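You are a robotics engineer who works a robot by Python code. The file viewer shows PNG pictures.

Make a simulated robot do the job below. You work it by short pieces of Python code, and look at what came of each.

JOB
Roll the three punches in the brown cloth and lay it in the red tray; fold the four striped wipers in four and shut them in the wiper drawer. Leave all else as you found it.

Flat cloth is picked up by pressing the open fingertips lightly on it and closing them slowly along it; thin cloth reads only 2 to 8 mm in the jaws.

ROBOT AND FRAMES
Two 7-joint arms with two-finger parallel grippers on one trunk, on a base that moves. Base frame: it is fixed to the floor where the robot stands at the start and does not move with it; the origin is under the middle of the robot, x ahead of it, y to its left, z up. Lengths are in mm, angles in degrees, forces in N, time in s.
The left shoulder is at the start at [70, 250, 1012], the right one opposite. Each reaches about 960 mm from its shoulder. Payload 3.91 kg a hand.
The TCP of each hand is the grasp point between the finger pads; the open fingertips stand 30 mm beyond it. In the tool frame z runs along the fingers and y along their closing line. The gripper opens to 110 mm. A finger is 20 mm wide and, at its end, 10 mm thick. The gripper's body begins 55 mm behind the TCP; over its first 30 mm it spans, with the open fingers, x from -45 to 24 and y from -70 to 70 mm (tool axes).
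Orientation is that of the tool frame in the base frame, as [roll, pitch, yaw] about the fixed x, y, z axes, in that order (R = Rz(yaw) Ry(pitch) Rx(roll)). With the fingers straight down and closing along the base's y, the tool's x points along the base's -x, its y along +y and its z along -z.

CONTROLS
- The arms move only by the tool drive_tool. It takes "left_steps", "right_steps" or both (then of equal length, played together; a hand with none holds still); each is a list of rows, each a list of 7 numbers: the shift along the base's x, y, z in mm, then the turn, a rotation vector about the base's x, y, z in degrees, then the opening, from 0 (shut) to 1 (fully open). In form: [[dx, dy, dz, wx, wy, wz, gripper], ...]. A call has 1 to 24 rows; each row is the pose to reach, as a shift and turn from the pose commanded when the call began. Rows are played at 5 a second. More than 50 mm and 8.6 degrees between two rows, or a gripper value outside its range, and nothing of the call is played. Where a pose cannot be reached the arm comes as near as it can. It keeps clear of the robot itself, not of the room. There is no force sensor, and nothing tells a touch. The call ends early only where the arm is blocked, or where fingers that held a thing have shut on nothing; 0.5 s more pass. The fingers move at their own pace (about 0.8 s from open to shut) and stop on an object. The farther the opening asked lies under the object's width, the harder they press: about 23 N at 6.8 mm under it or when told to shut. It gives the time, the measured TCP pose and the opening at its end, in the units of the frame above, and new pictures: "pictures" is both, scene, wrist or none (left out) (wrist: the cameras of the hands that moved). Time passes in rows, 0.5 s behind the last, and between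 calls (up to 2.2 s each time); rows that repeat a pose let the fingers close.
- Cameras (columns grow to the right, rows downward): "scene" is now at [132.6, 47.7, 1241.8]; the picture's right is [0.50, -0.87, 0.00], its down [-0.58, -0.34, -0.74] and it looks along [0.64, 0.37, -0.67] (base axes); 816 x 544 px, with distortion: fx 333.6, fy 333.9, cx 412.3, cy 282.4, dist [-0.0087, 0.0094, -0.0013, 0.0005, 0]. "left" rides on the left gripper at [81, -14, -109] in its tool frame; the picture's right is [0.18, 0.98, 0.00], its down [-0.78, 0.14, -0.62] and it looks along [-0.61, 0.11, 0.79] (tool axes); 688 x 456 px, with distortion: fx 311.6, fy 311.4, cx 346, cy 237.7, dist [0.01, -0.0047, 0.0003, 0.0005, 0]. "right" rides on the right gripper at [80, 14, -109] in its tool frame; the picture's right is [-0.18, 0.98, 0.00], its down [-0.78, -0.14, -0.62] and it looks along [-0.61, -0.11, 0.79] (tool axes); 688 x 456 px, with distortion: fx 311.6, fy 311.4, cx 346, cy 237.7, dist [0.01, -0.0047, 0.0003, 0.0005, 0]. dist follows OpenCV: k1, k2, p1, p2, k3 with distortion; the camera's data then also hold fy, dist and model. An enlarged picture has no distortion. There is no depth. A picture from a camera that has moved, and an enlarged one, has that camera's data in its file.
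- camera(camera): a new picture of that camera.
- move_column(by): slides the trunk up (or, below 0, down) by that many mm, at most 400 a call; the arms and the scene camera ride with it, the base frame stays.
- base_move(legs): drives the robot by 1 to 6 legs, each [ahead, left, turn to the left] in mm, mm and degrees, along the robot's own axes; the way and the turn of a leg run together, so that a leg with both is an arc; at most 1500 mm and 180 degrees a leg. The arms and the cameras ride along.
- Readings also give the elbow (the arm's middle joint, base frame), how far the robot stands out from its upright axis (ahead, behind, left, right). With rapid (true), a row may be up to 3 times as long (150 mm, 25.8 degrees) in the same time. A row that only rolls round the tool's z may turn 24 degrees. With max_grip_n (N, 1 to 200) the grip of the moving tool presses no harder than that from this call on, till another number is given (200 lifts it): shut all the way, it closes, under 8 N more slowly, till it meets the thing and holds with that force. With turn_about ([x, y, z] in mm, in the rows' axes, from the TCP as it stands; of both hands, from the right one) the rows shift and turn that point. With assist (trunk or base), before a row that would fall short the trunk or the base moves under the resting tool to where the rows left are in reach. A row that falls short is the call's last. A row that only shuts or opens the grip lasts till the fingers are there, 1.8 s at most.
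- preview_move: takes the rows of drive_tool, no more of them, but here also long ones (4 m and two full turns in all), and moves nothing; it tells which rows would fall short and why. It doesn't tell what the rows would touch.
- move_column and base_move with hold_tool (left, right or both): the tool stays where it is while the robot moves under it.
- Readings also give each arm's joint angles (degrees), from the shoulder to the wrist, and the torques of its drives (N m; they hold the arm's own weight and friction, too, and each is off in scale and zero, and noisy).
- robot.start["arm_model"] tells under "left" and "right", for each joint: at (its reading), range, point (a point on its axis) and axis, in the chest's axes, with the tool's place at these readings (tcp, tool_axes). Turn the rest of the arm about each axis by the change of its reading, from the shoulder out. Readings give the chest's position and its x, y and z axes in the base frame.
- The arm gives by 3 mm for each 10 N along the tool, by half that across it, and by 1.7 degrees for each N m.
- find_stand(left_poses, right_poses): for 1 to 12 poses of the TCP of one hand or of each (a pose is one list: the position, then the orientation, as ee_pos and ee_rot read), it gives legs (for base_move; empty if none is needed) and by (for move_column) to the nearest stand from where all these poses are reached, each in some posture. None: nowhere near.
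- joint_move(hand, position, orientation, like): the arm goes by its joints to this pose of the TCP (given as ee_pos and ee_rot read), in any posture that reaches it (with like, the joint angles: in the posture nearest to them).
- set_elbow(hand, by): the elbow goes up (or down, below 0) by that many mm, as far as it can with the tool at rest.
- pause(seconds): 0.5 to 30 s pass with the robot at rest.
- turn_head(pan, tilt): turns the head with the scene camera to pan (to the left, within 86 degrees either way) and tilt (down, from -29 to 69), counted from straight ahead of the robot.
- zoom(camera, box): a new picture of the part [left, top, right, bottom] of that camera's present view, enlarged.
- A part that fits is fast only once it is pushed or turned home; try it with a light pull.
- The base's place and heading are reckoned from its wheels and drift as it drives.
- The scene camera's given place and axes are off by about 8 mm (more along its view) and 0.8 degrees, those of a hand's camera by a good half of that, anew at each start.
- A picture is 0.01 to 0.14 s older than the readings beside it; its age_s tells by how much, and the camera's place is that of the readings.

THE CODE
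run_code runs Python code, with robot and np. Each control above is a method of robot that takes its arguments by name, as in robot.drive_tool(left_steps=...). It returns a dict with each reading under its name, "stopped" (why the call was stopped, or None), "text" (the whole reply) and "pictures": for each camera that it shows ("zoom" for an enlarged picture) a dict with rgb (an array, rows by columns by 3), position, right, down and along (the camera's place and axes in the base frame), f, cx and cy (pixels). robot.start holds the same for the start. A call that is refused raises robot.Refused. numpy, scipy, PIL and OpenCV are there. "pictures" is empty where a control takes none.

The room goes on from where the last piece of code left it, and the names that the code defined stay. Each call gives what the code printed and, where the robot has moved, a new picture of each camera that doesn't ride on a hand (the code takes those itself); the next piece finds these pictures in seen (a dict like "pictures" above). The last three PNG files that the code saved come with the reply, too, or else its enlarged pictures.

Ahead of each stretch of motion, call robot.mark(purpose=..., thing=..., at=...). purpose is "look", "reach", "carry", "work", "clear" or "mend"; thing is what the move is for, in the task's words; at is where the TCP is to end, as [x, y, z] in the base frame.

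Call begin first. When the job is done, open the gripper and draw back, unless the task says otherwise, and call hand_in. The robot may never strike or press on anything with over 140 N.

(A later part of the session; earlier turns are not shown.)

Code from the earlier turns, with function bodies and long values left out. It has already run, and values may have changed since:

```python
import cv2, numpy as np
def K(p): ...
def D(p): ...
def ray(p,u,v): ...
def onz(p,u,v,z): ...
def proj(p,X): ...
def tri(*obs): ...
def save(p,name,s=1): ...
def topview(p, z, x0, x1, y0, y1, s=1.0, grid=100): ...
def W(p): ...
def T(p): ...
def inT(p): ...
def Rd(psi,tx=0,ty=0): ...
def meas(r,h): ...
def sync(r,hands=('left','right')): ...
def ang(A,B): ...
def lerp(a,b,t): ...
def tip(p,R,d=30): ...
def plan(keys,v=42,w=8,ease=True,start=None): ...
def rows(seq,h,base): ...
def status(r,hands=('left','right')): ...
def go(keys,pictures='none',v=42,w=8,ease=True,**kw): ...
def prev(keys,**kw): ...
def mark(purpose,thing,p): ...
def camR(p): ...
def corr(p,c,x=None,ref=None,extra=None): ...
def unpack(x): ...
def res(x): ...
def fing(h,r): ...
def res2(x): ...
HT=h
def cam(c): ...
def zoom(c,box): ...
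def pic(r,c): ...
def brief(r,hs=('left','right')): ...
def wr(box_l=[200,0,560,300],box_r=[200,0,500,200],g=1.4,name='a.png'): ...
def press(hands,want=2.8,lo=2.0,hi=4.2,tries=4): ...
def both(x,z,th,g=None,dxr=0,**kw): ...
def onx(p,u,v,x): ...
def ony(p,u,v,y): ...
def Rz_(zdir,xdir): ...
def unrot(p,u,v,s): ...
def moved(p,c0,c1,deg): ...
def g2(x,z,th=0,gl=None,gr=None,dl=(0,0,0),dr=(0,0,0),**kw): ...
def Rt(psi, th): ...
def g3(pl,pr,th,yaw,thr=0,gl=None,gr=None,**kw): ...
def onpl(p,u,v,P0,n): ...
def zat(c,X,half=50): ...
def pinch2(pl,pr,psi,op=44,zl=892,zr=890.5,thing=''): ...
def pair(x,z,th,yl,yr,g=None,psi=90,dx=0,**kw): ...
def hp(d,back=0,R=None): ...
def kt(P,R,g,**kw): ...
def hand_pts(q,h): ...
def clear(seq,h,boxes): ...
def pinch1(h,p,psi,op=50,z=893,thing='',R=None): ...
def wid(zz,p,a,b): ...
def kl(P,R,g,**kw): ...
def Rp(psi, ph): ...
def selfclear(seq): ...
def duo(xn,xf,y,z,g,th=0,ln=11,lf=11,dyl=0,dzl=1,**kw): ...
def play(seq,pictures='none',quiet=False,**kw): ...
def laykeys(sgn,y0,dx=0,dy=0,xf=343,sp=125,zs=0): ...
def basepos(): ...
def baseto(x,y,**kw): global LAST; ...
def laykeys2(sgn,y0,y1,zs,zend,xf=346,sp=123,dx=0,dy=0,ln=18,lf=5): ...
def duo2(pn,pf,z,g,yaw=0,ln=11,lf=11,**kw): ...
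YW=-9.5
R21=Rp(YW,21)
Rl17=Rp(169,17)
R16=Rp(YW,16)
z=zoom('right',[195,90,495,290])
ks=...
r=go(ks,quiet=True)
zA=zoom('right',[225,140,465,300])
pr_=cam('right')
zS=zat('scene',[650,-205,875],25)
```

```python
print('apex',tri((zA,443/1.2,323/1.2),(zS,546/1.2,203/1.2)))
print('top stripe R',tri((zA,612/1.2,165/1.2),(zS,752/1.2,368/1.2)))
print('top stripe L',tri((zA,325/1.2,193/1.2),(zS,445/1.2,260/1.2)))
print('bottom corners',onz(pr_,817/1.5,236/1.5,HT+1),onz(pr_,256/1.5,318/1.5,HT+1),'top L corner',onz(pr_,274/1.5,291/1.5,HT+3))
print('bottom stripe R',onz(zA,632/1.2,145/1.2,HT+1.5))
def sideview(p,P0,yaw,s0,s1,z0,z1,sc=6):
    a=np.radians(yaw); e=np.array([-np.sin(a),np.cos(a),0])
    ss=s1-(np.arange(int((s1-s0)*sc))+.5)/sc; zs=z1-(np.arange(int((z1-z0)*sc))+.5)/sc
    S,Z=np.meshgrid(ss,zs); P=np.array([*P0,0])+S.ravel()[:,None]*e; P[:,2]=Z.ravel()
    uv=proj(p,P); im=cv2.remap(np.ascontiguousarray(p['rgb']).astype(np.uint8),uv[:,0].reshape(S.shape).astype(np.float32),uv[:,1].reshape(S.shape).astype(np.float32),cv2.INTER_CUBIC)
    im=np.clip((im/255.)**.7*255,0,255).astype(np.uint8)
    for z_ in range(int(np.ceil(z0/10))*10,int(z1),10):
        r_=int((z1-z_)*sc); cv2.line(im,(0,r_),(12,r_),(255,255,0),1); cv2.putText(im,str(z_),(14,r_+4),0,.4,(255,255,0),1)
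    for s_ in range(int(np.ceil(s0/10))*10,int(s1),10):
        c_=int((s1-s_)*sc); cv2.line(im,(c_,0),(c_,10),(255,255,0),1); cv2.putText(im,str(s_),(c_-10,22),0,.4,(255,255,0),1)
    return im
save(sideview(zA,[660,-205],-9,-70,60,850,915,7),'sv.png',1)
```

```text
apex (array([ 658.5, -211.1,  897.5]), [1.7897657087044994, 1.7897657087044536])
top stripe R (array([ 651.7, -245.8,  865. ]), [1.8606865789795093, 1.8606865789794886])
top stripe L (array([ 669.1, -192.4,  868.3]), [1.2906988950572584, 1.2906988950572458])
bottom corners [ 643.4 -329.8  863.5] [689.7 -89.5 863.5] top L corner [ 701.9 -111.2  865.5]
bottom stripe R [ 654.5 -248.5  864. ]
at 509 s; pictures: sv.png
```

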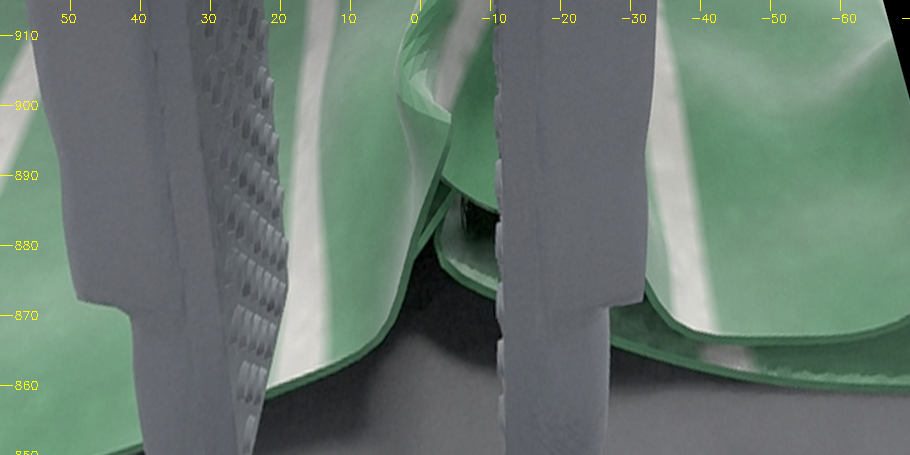

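```python
R12=Rp(YW,12)
ks=[dict(right=(tip([684,-213,873],R12),R12,24),v=14,r=6),dict(right=(tip([650,-207.5,871.5],R12),R12,24),v=9)]
print(selfclear(plan(ks))); prev(ks)
mark("reach","green striped wiper",tip([650,-207.5,871],R12))
r=go(ks,quiet=True); brief(r)
zA=zoom('right',[225,100,465,260]); save(np.clip((zA['rgb']/255.)**0.7*255,0,255),'z.png',1.2)
```

```text
36.4
7 rows: every row is in reach
left err [-0.1 -0.1  0.7] z 929.4 tq [27.36, 1.28, 3.85, 4.58] gap 2.5
right err [ 0.7  0.1 -0.3] z 900.5 tq [24.1, -1.44, 9.23, 3.43] gap 23.4
at 511 s; pictures: scene, z.png
```

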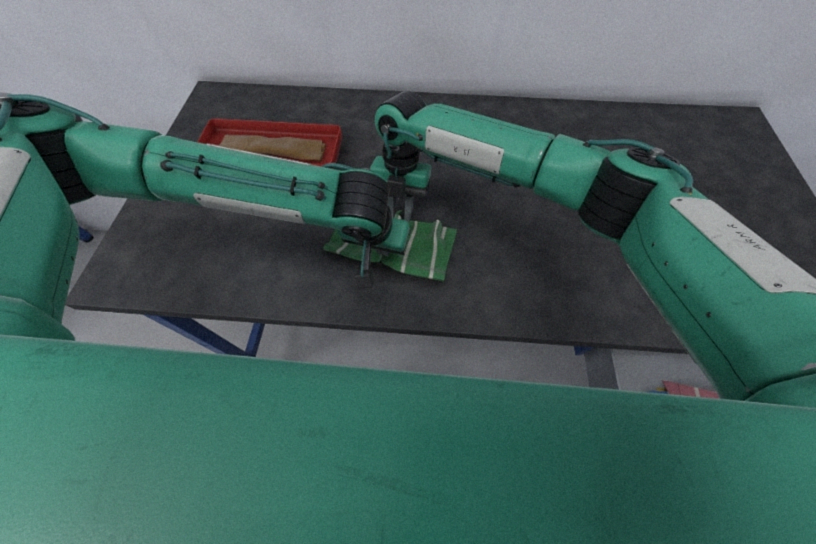

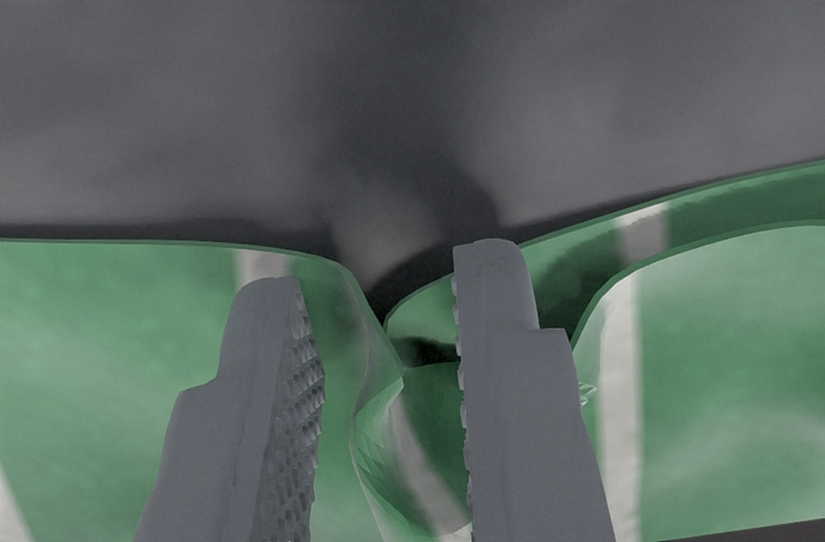

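```python
mark("work","green striped wiper",tip([645,-206.5,867],R12))
r=go([dict(right=(tip([644.5,-206.5,867.3],R12),R12,24),v=8)],quiet=True)
r=go([dict(right=(None,None,0),gv=7)],ease=False,quiet=True);brief(r)
z=zoom('right',[225,100,465,260]); save(np.clip((z['rgb']/255.)**0.7*255,0,255),'z0.png',1.2)
r=go([dict(left=(tip([542,-191,925],Rp(170,15)),Rp(170,15),0),right=(tip([649,-205,918],Rp(YW,14)),Rp(YW,14),0),v=16)],quiet=True); brief(r)
z=zoom('right',[195,90,495,290]); save(np.clip((z['rgb']/255.)**0.7*255,0,255),'z.png',1.2)
pl_=cam('left');save(np.clip(pl_['rgb']*1.3,0,255),'l.png',1.5)
```

```text
left err [-0.1 -0.1  0.7] z 929.4 tq [27.62, 2.09, 3.88, 5.0] gap 2.5
right err [ 1.1 -0.3  0.5] z 897.1 tq [23.67, -0.99, 8.89, 3.8] gap 2.7
left err [ 0.1 -0.3  0.9] z 954.9 tq [25.74, 1.33, 3.54, 4.81] gap 2.5
right err [-0.2  0.3 -0.3] z 946.8 tq [25.88, -0.03, 9.93, 3.11] gap 2.7
at 515 s; pictures: scene, z0.png, z.png, l.png
```

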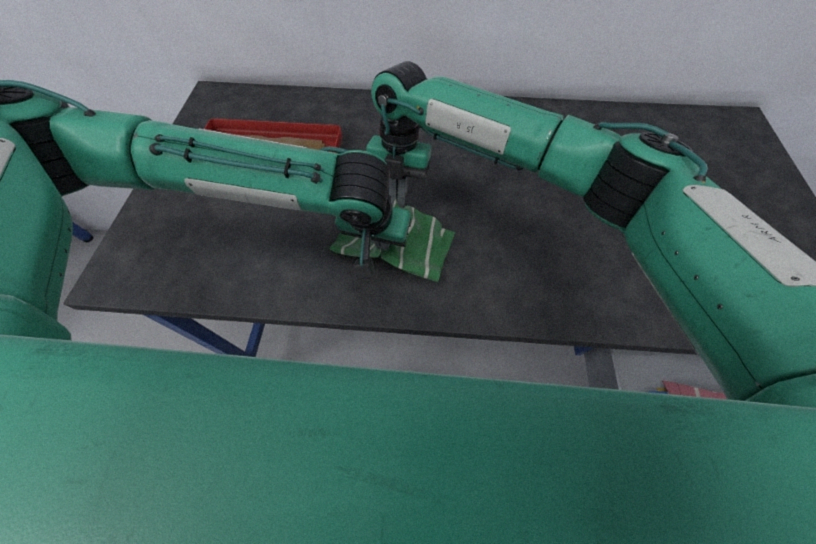

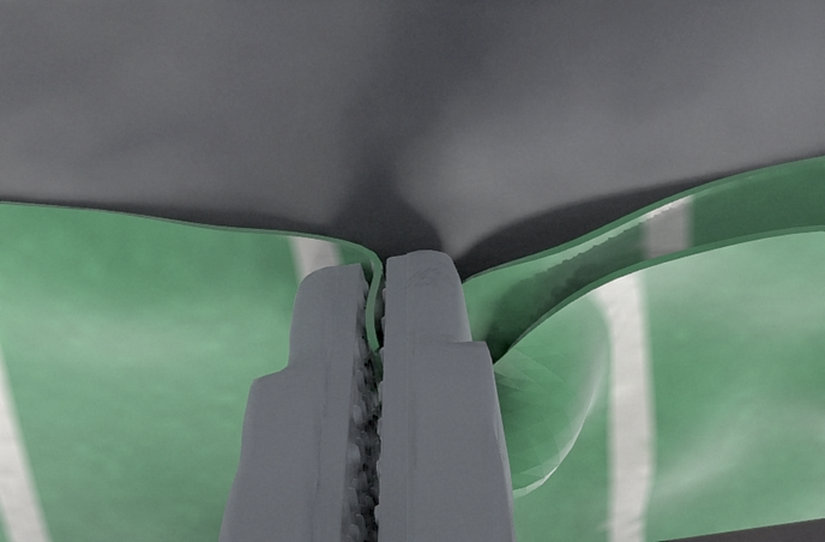

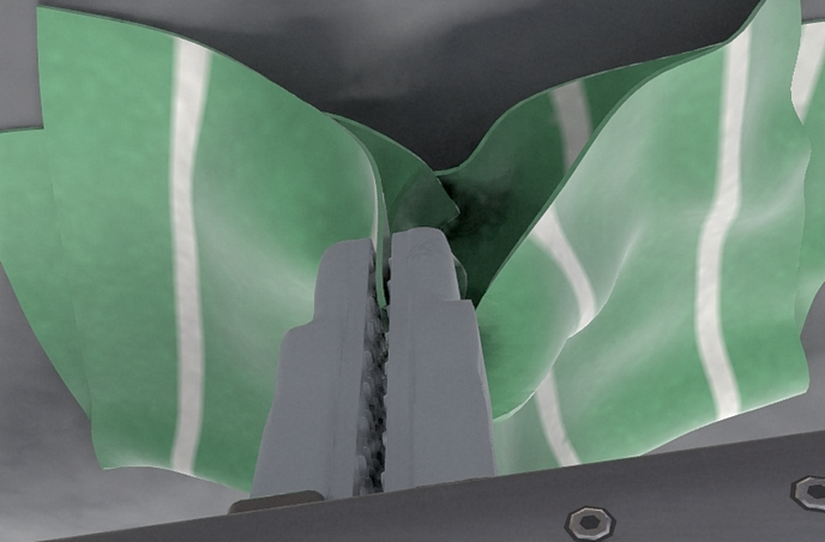

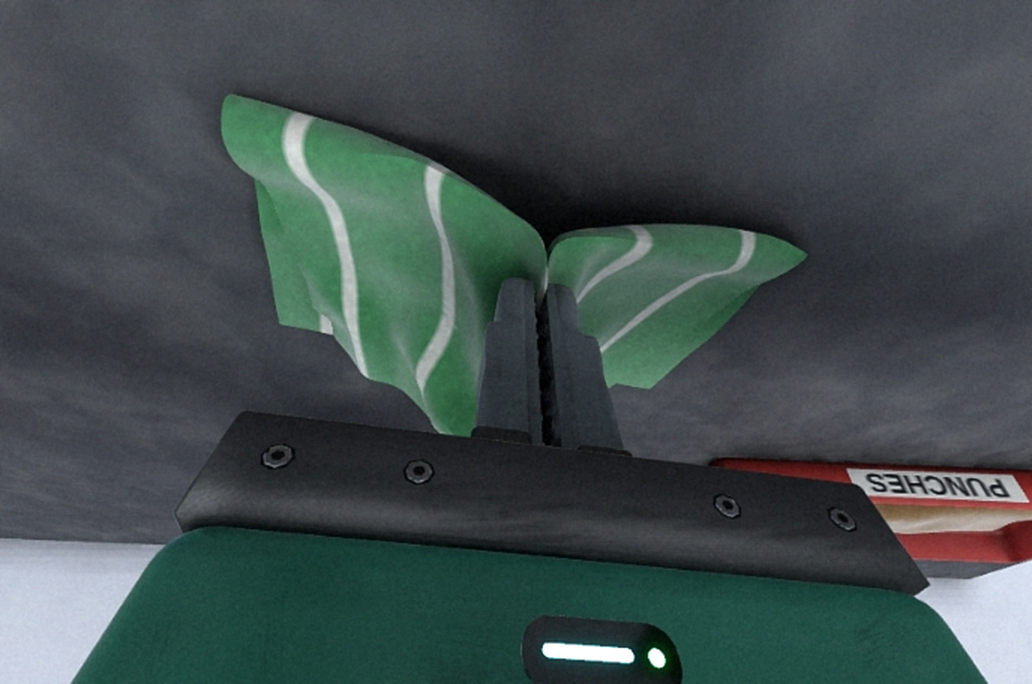

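```python
YW=-9
L_=lambda P,ph,g,**kw:dict(left=(tip(P,Rp(180+YW,ph)),Rp(180+YW,ph),g),**kw)
R_=lambda P,ph,g,**kw:dict(right=(tip(P,Rp(YW,ph)),Rp(YW,ph),g),**kw)
ks=[{**L_([545,-191,873],24,0),**R_([635,-203,930],14,0),'v':16},{**L_([545,-191,873],24,34),'gv':12}]
ks2=[{**L_([582,-197,897],30,34),**R_([637,-203,930],22,0),'v':14}]
print(selfclear(plan(ks+ks2))); prev(ks+ks2)
mark("mend","green striped wiper",tip([582,-197,897],Rp(171,30)))
r=go(ks,quiet=True); brief(r)
pl_=cam('left');save(np.clip(pl_['rgb']*1.3,0,255),'l.png',1.5)
pr_=cam('right');save(np.clip(pr_['rgb']*1.2,0,255),'r.png',1.5)
zS=zat('scene',[600,-205,885],55); save(np.clip(zS['rgb']*1.5,0,255),'z2.png',1.2)
```

```text
25.5
10 rows: every row is in reach
left err [-0.7 -0.3  0.4] z 900.8 tq [25.86, 2.7, 3.31, 5.59] gap 33.5
right err [ 1.  -0.4  0.2] z 959.3 tq [23.95, -0.93, 9.64, 3.97] gap 2.7
at 517 s; pictures: scene, l.png, r.png, z2.png
```

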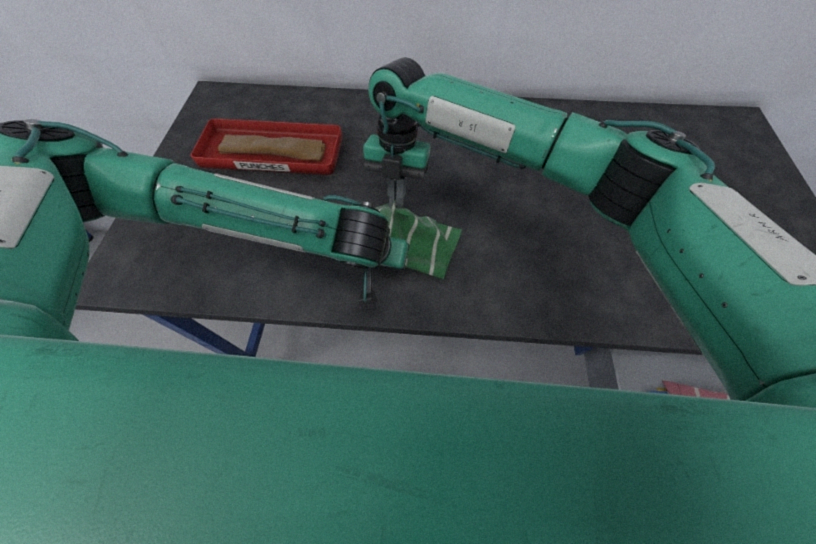

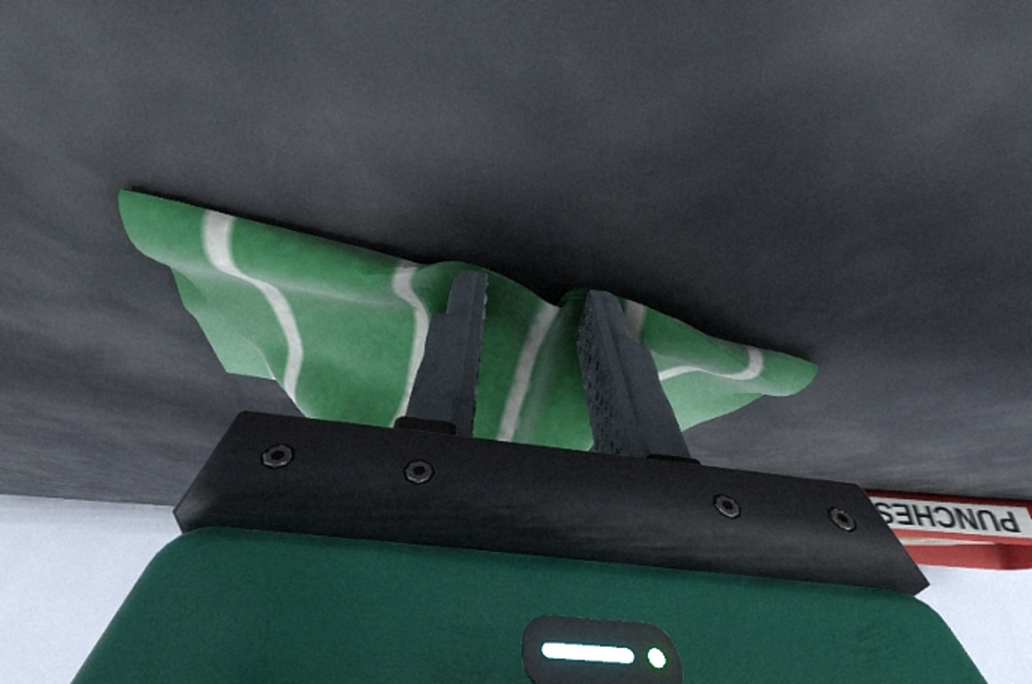

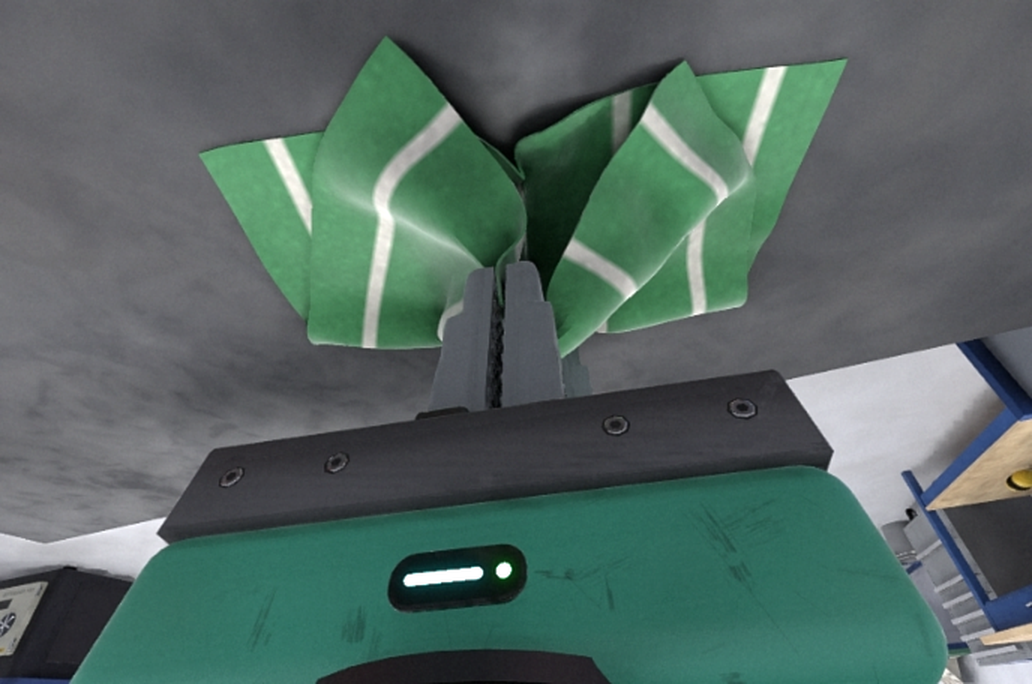

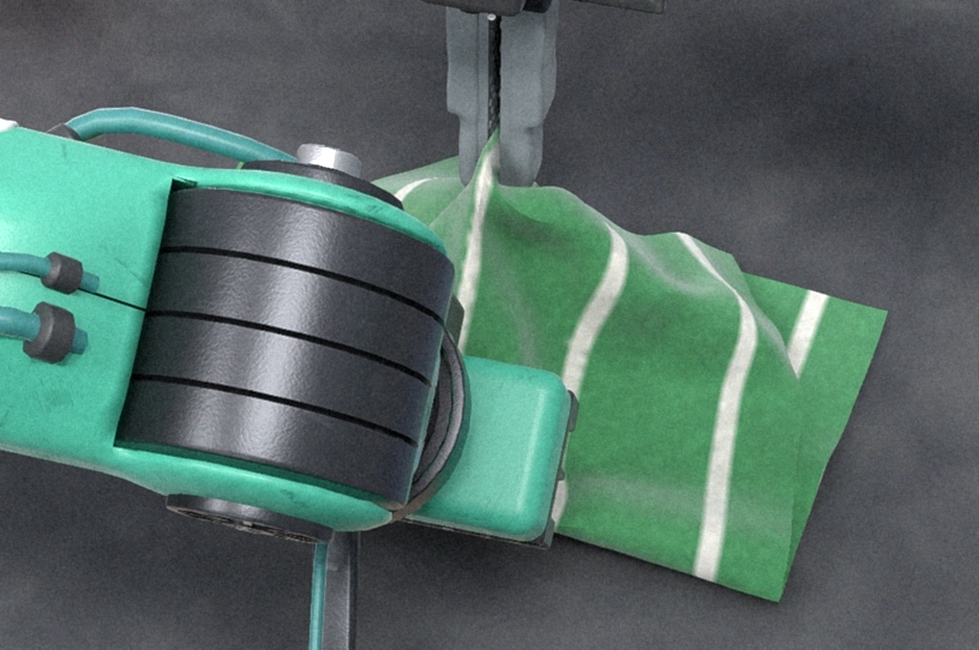

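```python
r=go(ks2,quiet=True)
pl_=cam('left');save(np.clip(pl_['rgb']*1.4,0,255),'l0.png',1.2)
r=go([dict(left=(None,None,0),gv=9)],ease=False,quiet=True);brief(r)
pl_=cam('left');save(np.clip(pl_['rgb']*1.4,0,255),'l.png',1.2)
zS=zat('scene',[600,-205,885],55); save(np.clip(zS['rgb']*1.5,0,255),'z2.png',1.2)
```

```text
left err [0.2 0.1 0.3] z 923.3 tq [27.67, 1.45, 3.97, 4.77] gap 2.2
right err [ 0.4  0.2 -0.2] z 957.6 tq [24.85, -1.03, 9.18, 3.88] gap 2.7
at 520 s; pictures: scene, l0.png, l.png, z2.png
```

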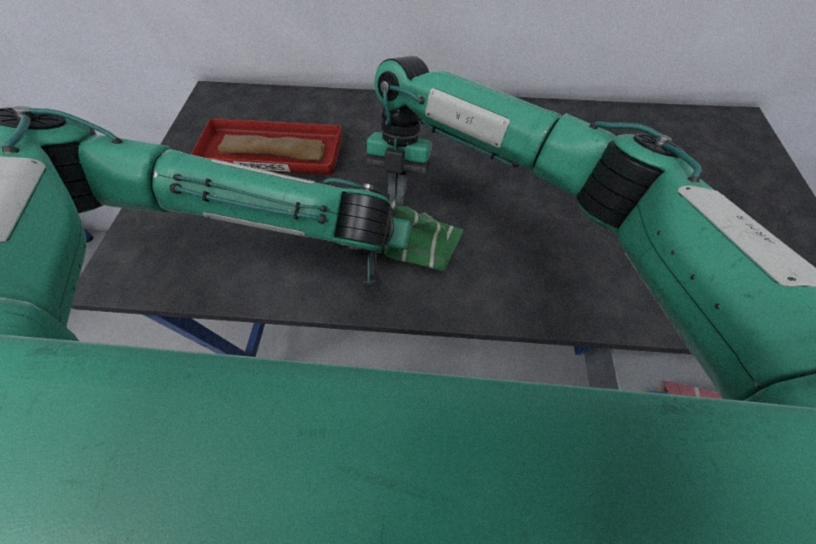

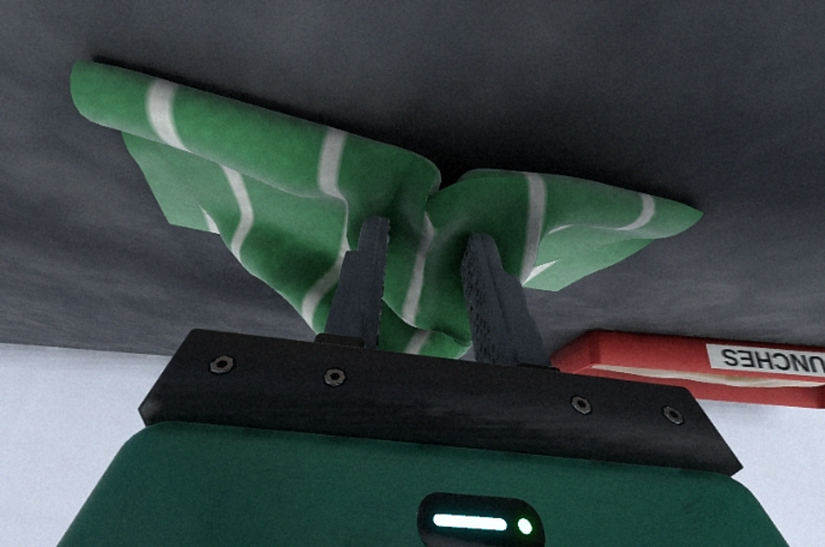

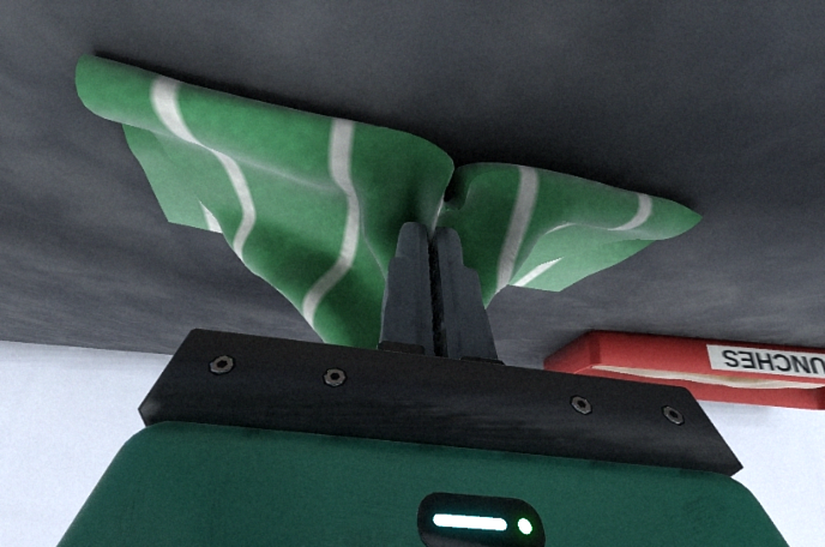

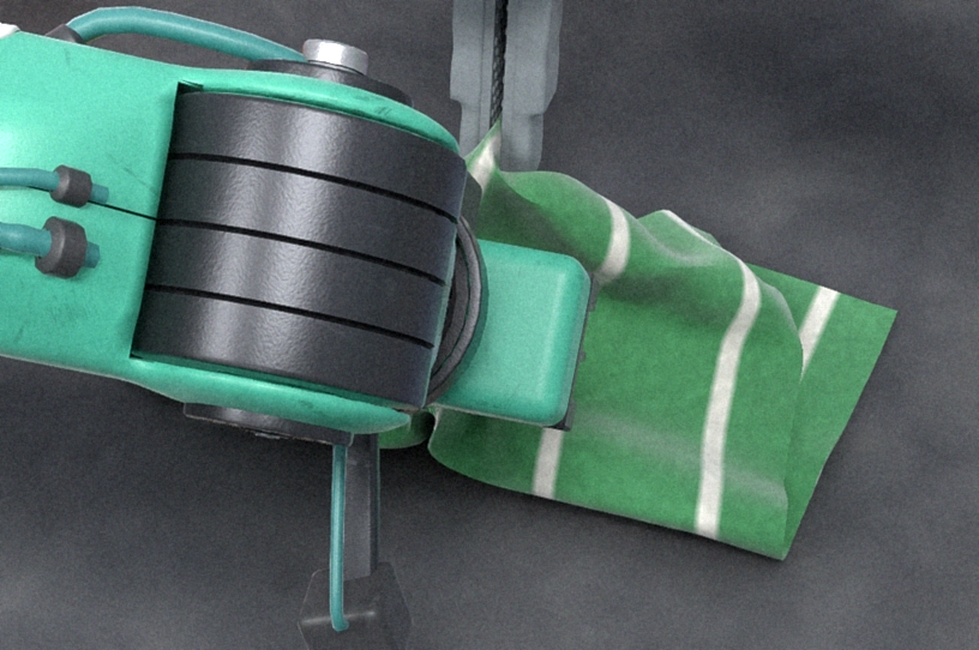

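```python
ks=[{**L_([545,-191,901],28,0),**R_([608,-198.5,929],22,0),'v':16},{**R_([608,-198.5,929],22,20),'gv':12},{**R_([650,-205,925],16,30),'v':24,'r':15},{**R_([678,-210,908],13,40),'v':22}]
print(selfclear(plan(ks))); prev(ks)
mark("mend","green striped wiper",tip([678,-210,908],Rp(YW,13)))
r=go(ks,quiet=True); brief(r)
pl_=cam('left');save(np.clip(pl_['rgb']*1.3,0,255),'l.png',1.2)
pr_=cam('right');save(np.clip((pr_['rgb']/255.)**0.75*255,0,255),'r.png',1.5)
save(np.clip((topview(pr_,HT+2,580,720,-350,-60,3.5,10)/255.)**.75*255,0,255),'t.png',1.2)
```

```text
36.4
8 rows: every row is in reach
left err [0.1 0.1 0.6] z 928.1 tq [25.64, 2.72, 3.5, 5.49] gap 2.2
right err [ 0.6  0.6 -0. ] z 937.2 tq [25.49, -0.1, 8.49, 3.67] gap 40.3
at 522 s; pictures: scene, l.png, r.png, t.png
```

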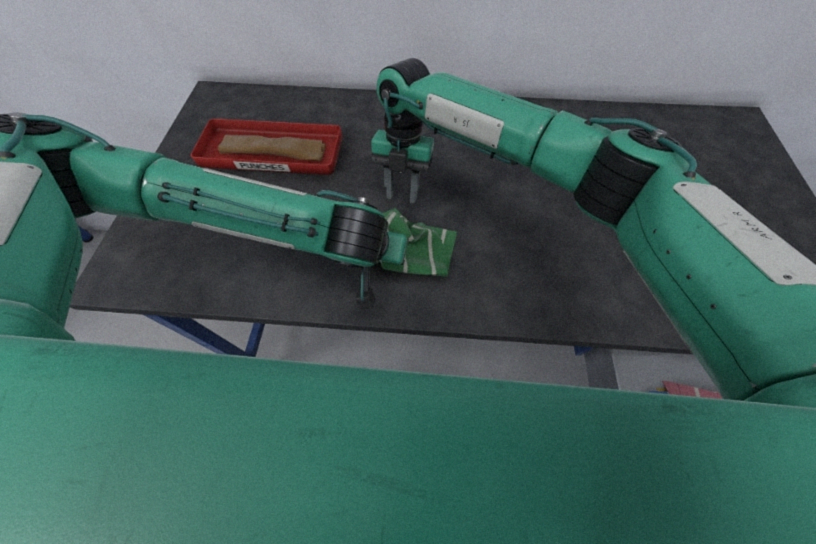

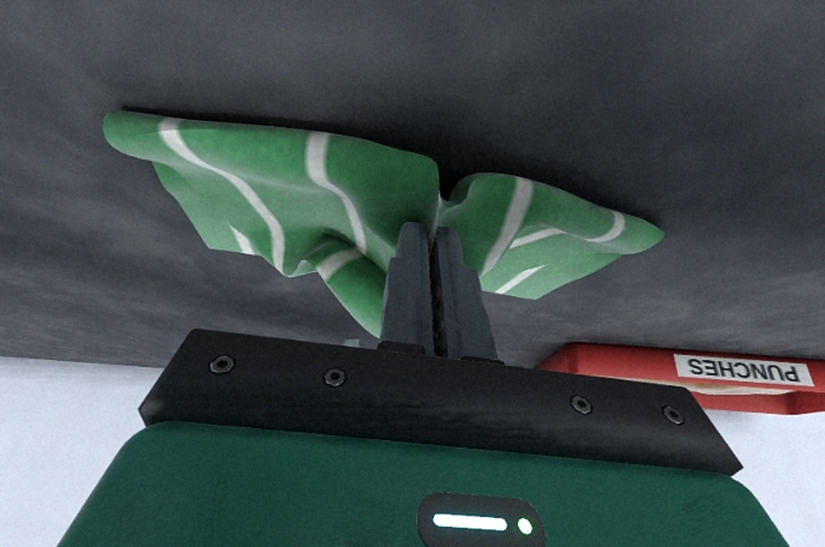

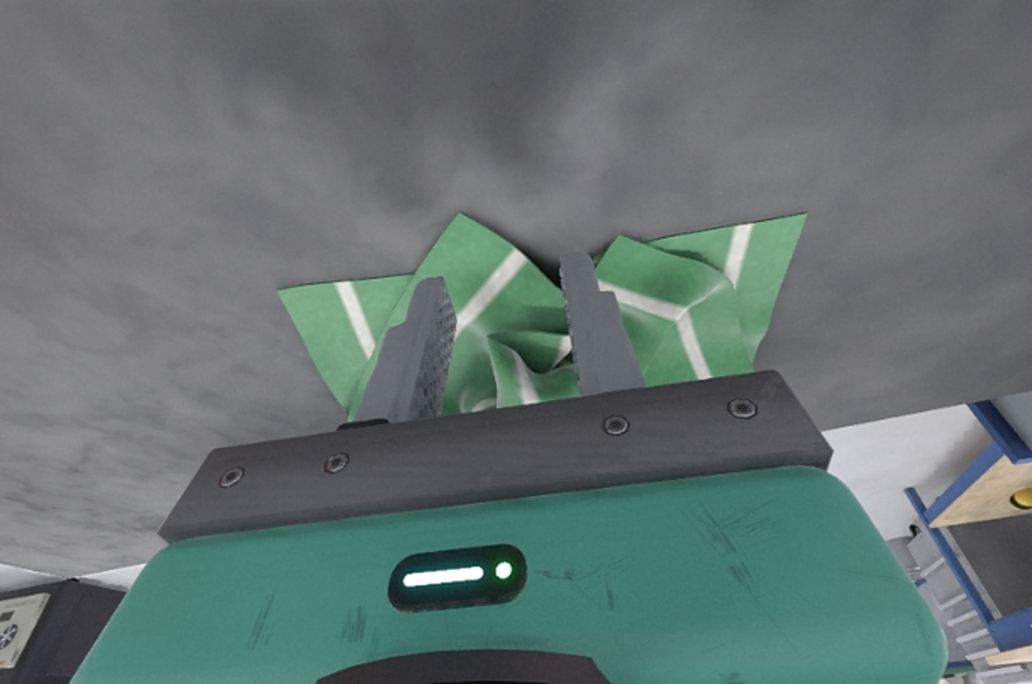

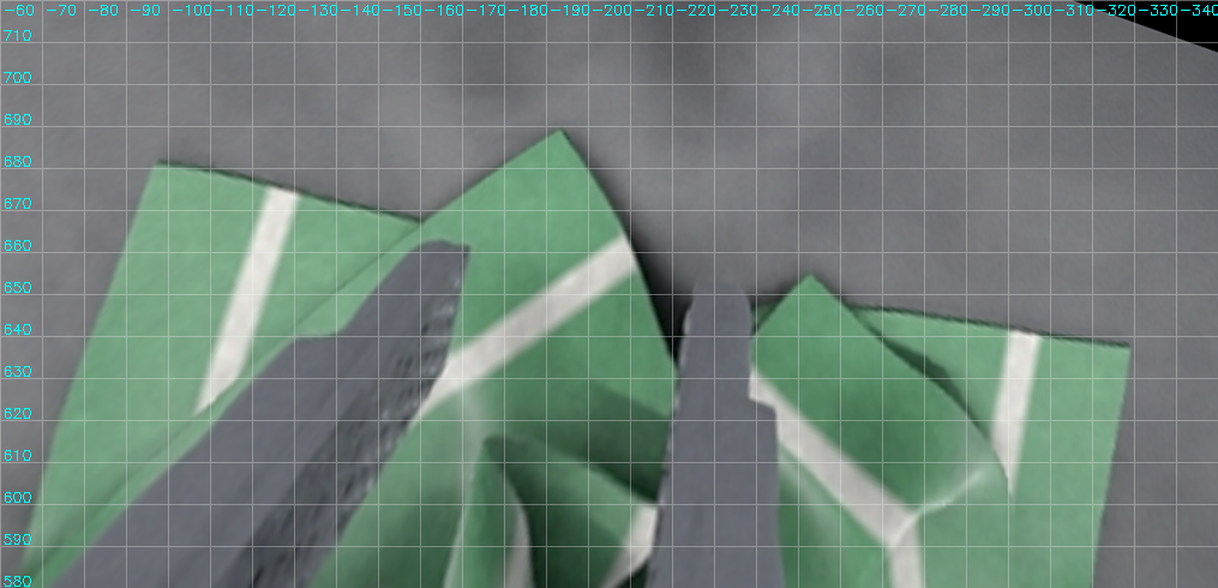

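```python
Rr81=Rp(81,-12)
ks=[{**L_([548,-191,876],20,0),**R_([672,-225,925],10,44),'v':20},{**L_([548,-191,876],20,22),'gv':12},
    dict(left=(tip([545,-160,935],Rp(150,8)),Rp(150,8),36),right=(tip([640,-290,950],Rp(25,0)),Rp(25,0),44),r=30,v=34),
    dict(left=(tip([555,-90,940],Rd(81)),Rd(81),44),right=(tip([525,-305,940],Rr81),Rr81,44),w=8.3)]
print(selfclear(plan(ks))); prev(ks)
mark("mend","green striped wiper",[540,-195,970])
r=go(ks,quiet=True); brief(r)
pl_=cam('left');pr_=cam('right')
zS=zat('scene',[590,-205,875],62); save(np.clip(zS['rgb']*1.5,0,255),'z2.png',1.2)
save(np.clip(topview(zS,HT+6,470,720,-370,-30,3,20)*1.4,0,255),'t.png',1.1)
save(np.clip(np.hstack([topview(pl_,HT+6,470,720,-200,-30,3,20)*1.4,topview(pr_,HT+6,470,720,-370,-200,3,20)*1.2]),0,255),'t2.png',1.1)
```

```text
13.5
17 rows: every row is in reach
left err [-0.9 -0.4  0.9] z 970.9 tq [27.22, 0.17, 3.93, 2.95] gap 44.1
right err [-0.  -0.3 -0.3] z 969.0 tq [19.44, 1.96, 10.32, 3.59] gap 44.2
at 527 s; pictures: scene, z2.png, t.png, t2.png
```

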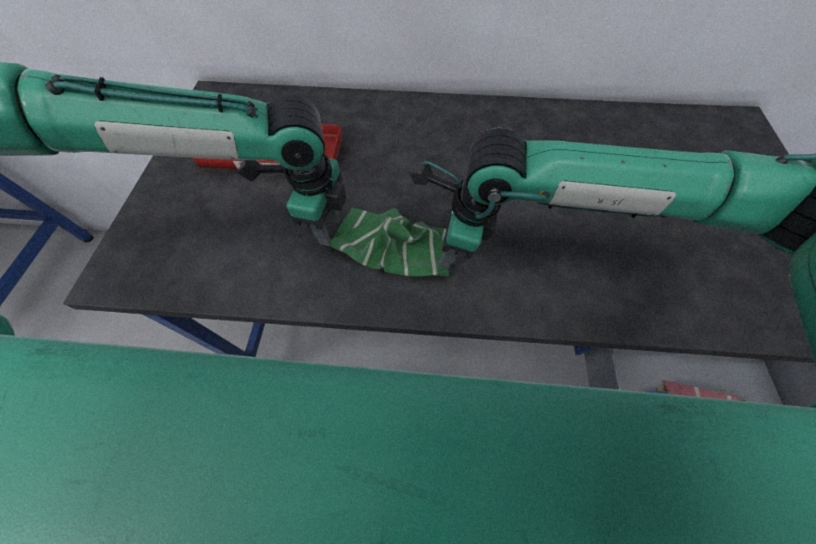

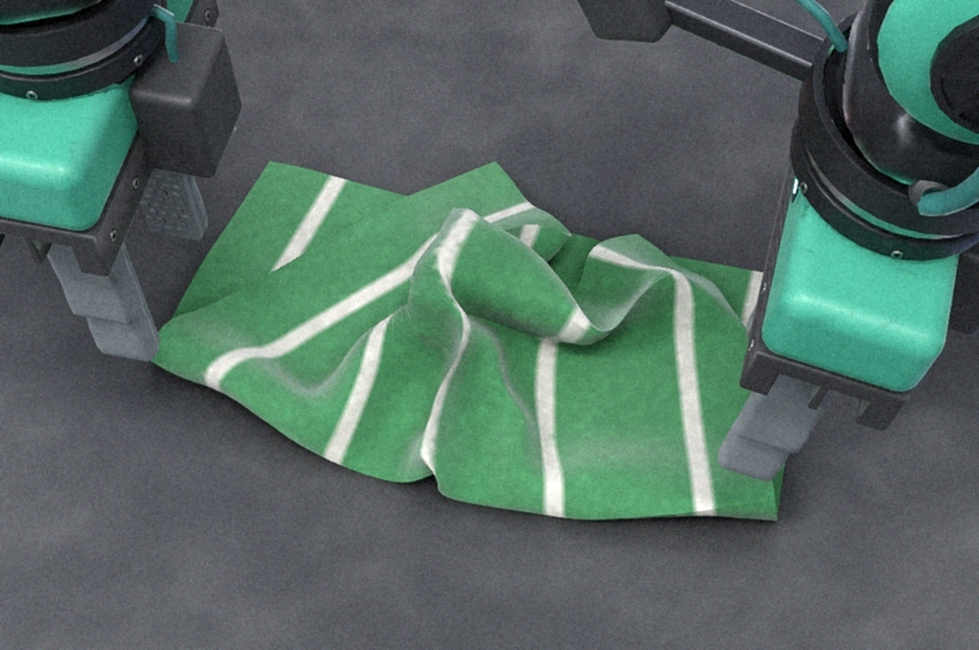

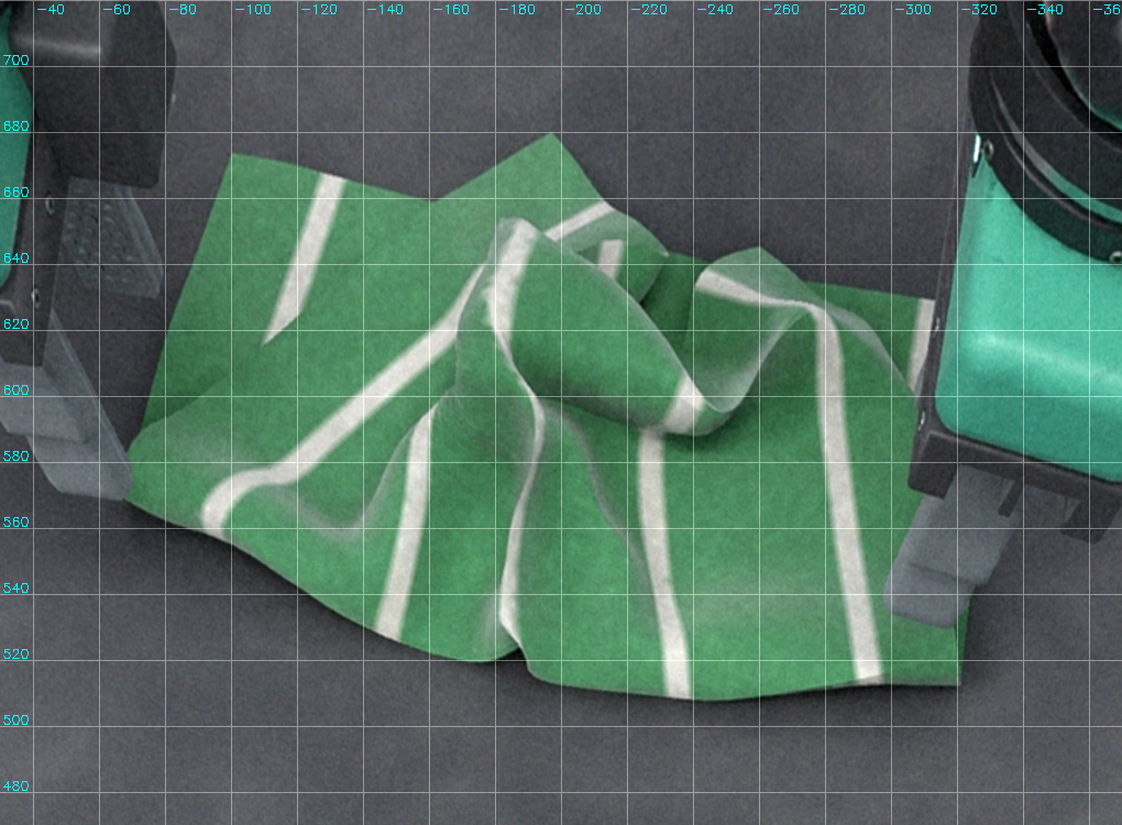

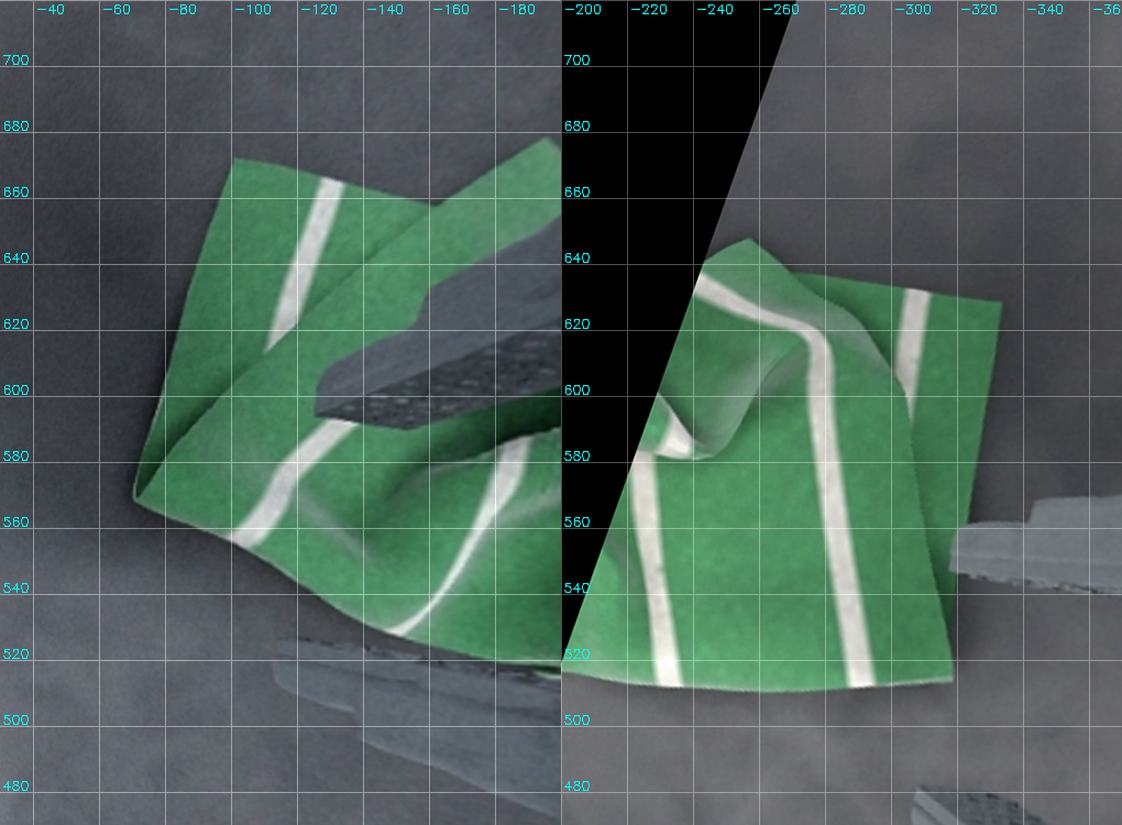

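```python
RLc=Rp(54,8);RRc=Rp(99,-14)
PL=[577,-119];PR=[535,-287]
ks=[dict(left=(tip([*PL,892],RLc),RLc,42),right=(tip([*PR,890],RRc),RRc,38),v=30,r=8),dict(left=(tip([*PL,876],RLc),RLc,42),right=(tip([*PR,875],RRc),RRc,38),v=18),
    dict(left=(tip([*PL,864.2],RLc),RLc,42),right=(tip([*PR,863.3],RRc),RRc,38),v=8)]
print(selfclear(plan(ks))); prev(ks)
if selfclear(plan(ks))>18:
    mark("mend","green striped wiper",[556,-203,894])
    r=go(ks,quiet=True); press(['left','right'],3.3,2.2,5)
    r=go([dict(left=(None,None,0),right=(None,None,0),gv=5.5)],ease=False,quiet=True);brief(r)
    zS=zat('scene',[590,-205,875],62); save(np.clip(zS['rgb']*1.5,0,255),'z2.png',1.2)
    wr([200,100,500,300],[200,100,500,300],1.4,'a.png')
```

```text
44.3
7 rows: every row is in reach
left err [-0.8 -0.7  3. ] z 896.9 tq [25.4, 1.52, 2.69, 3.11] gap 41.2
right err [ 0.2 -0.3  3.9] z 896.3 tq [15.62, 3.15, 6.97, 3.03] gap 38.4
left err [ 0.2 -0.8  3. ] z 896.9 tq [26.87, 1.72, 2.78, 2.86] gap 2.2
right err [ 0.7 -0.2  4.3] z 896.7 tq [15.74, 2.03, 6.95, 3.25] gap 2.5
at 532 s; pictures: scene, z2.png, a.png
```

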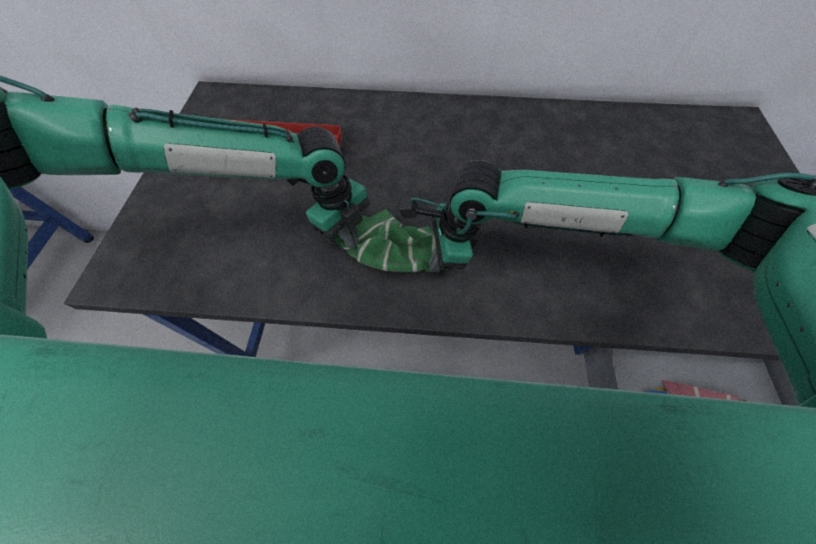

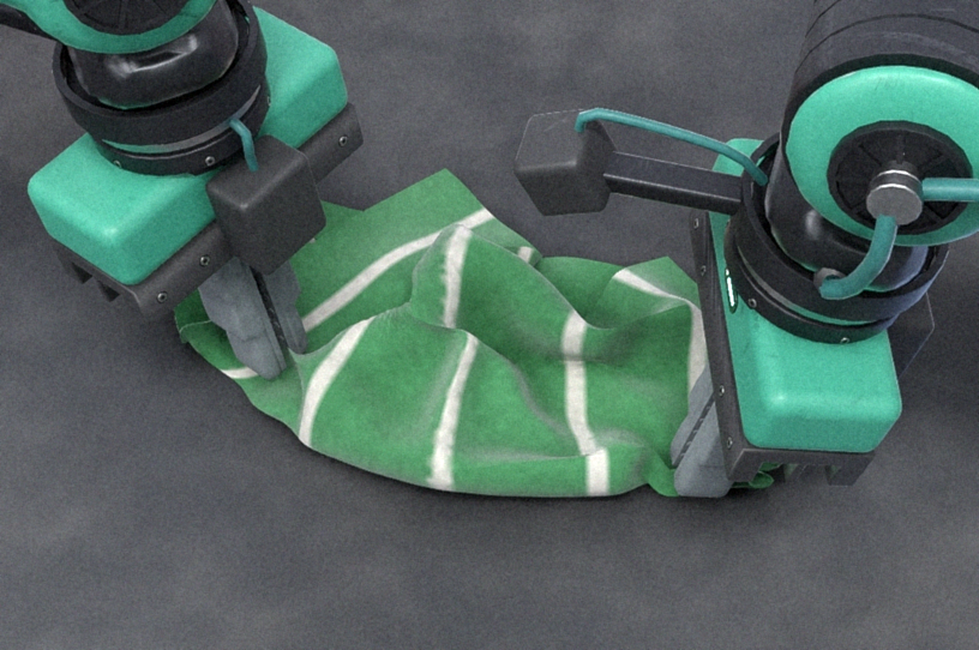

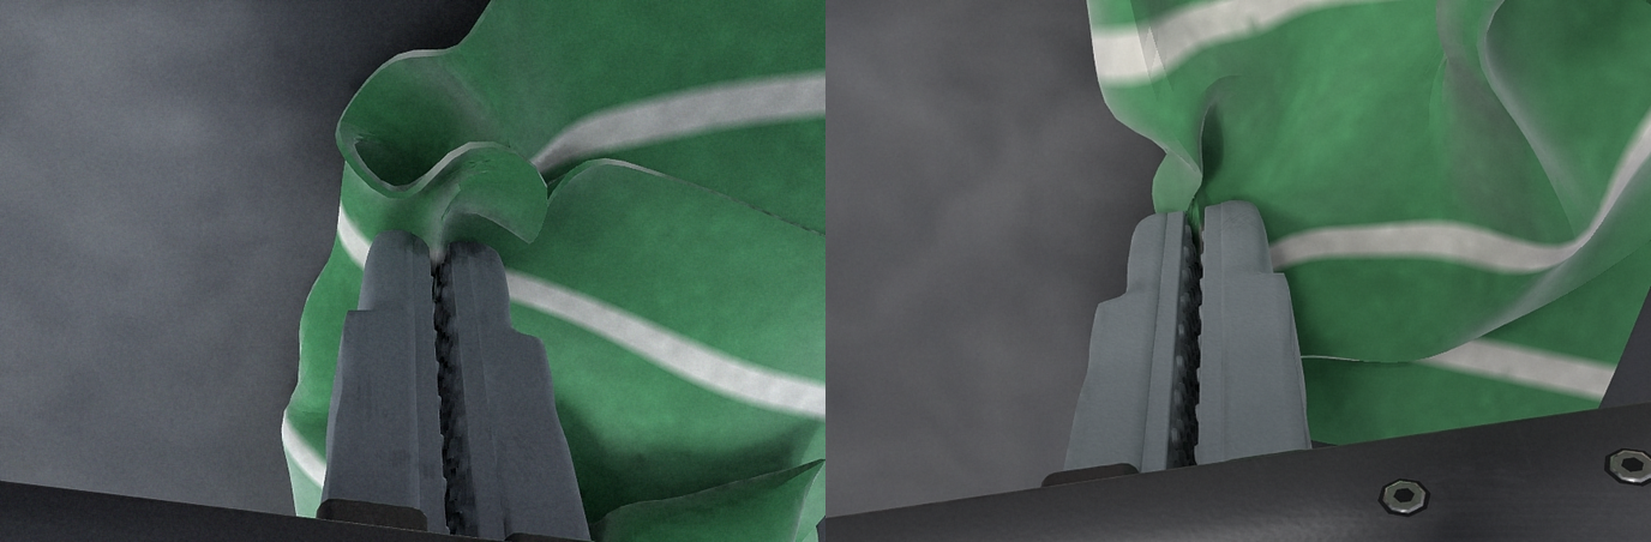

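```python
s=cam('scene'); print('tray near right corner',onz(s,333,175,HT))
ks=[dict(left=(tip([600,-125,940],Rp(75,4)),Rp(75,4),0),right=(tip([580,-318,938],Rp(95,-7)),Rp(95,-7),0),v=26,r=30),
    dict(left=(tip([680,-146,1030],Rd(90)),Rd(90),0),right=(tip([682,-364,1028],Rd(90)),Rd(90),0),v=30)]
print(selfclear(plan(ks))); prev(ks)
mark("mend","green striped wiper",[680,-255,1060])
r=go(ks,quiet=True); brief(r)
zS=zat('scene',[680,-255,970],70); save(np.clip(zS['rgb']*1.5,0,255),'z2.png',1.2)
wr([180,0,520,300],[180,0,520,300],1.4,'a.png')
```

```text
tray near right corner [776.1 -37.1 862.5]
43.4
10 rows: every row is in reach
left err [-0.6 -1.5  0.5] z 1060.5 tq [34.97, 1.68, 4.58, 0.98] gap 2.2
right err [ 0.4 -0.1  0.4] z 1058.4 tq [24.59, 2.02, 10.43, 1.03] gap 2.4
at 535 s; pictures: scene, z2.png, a.png
```

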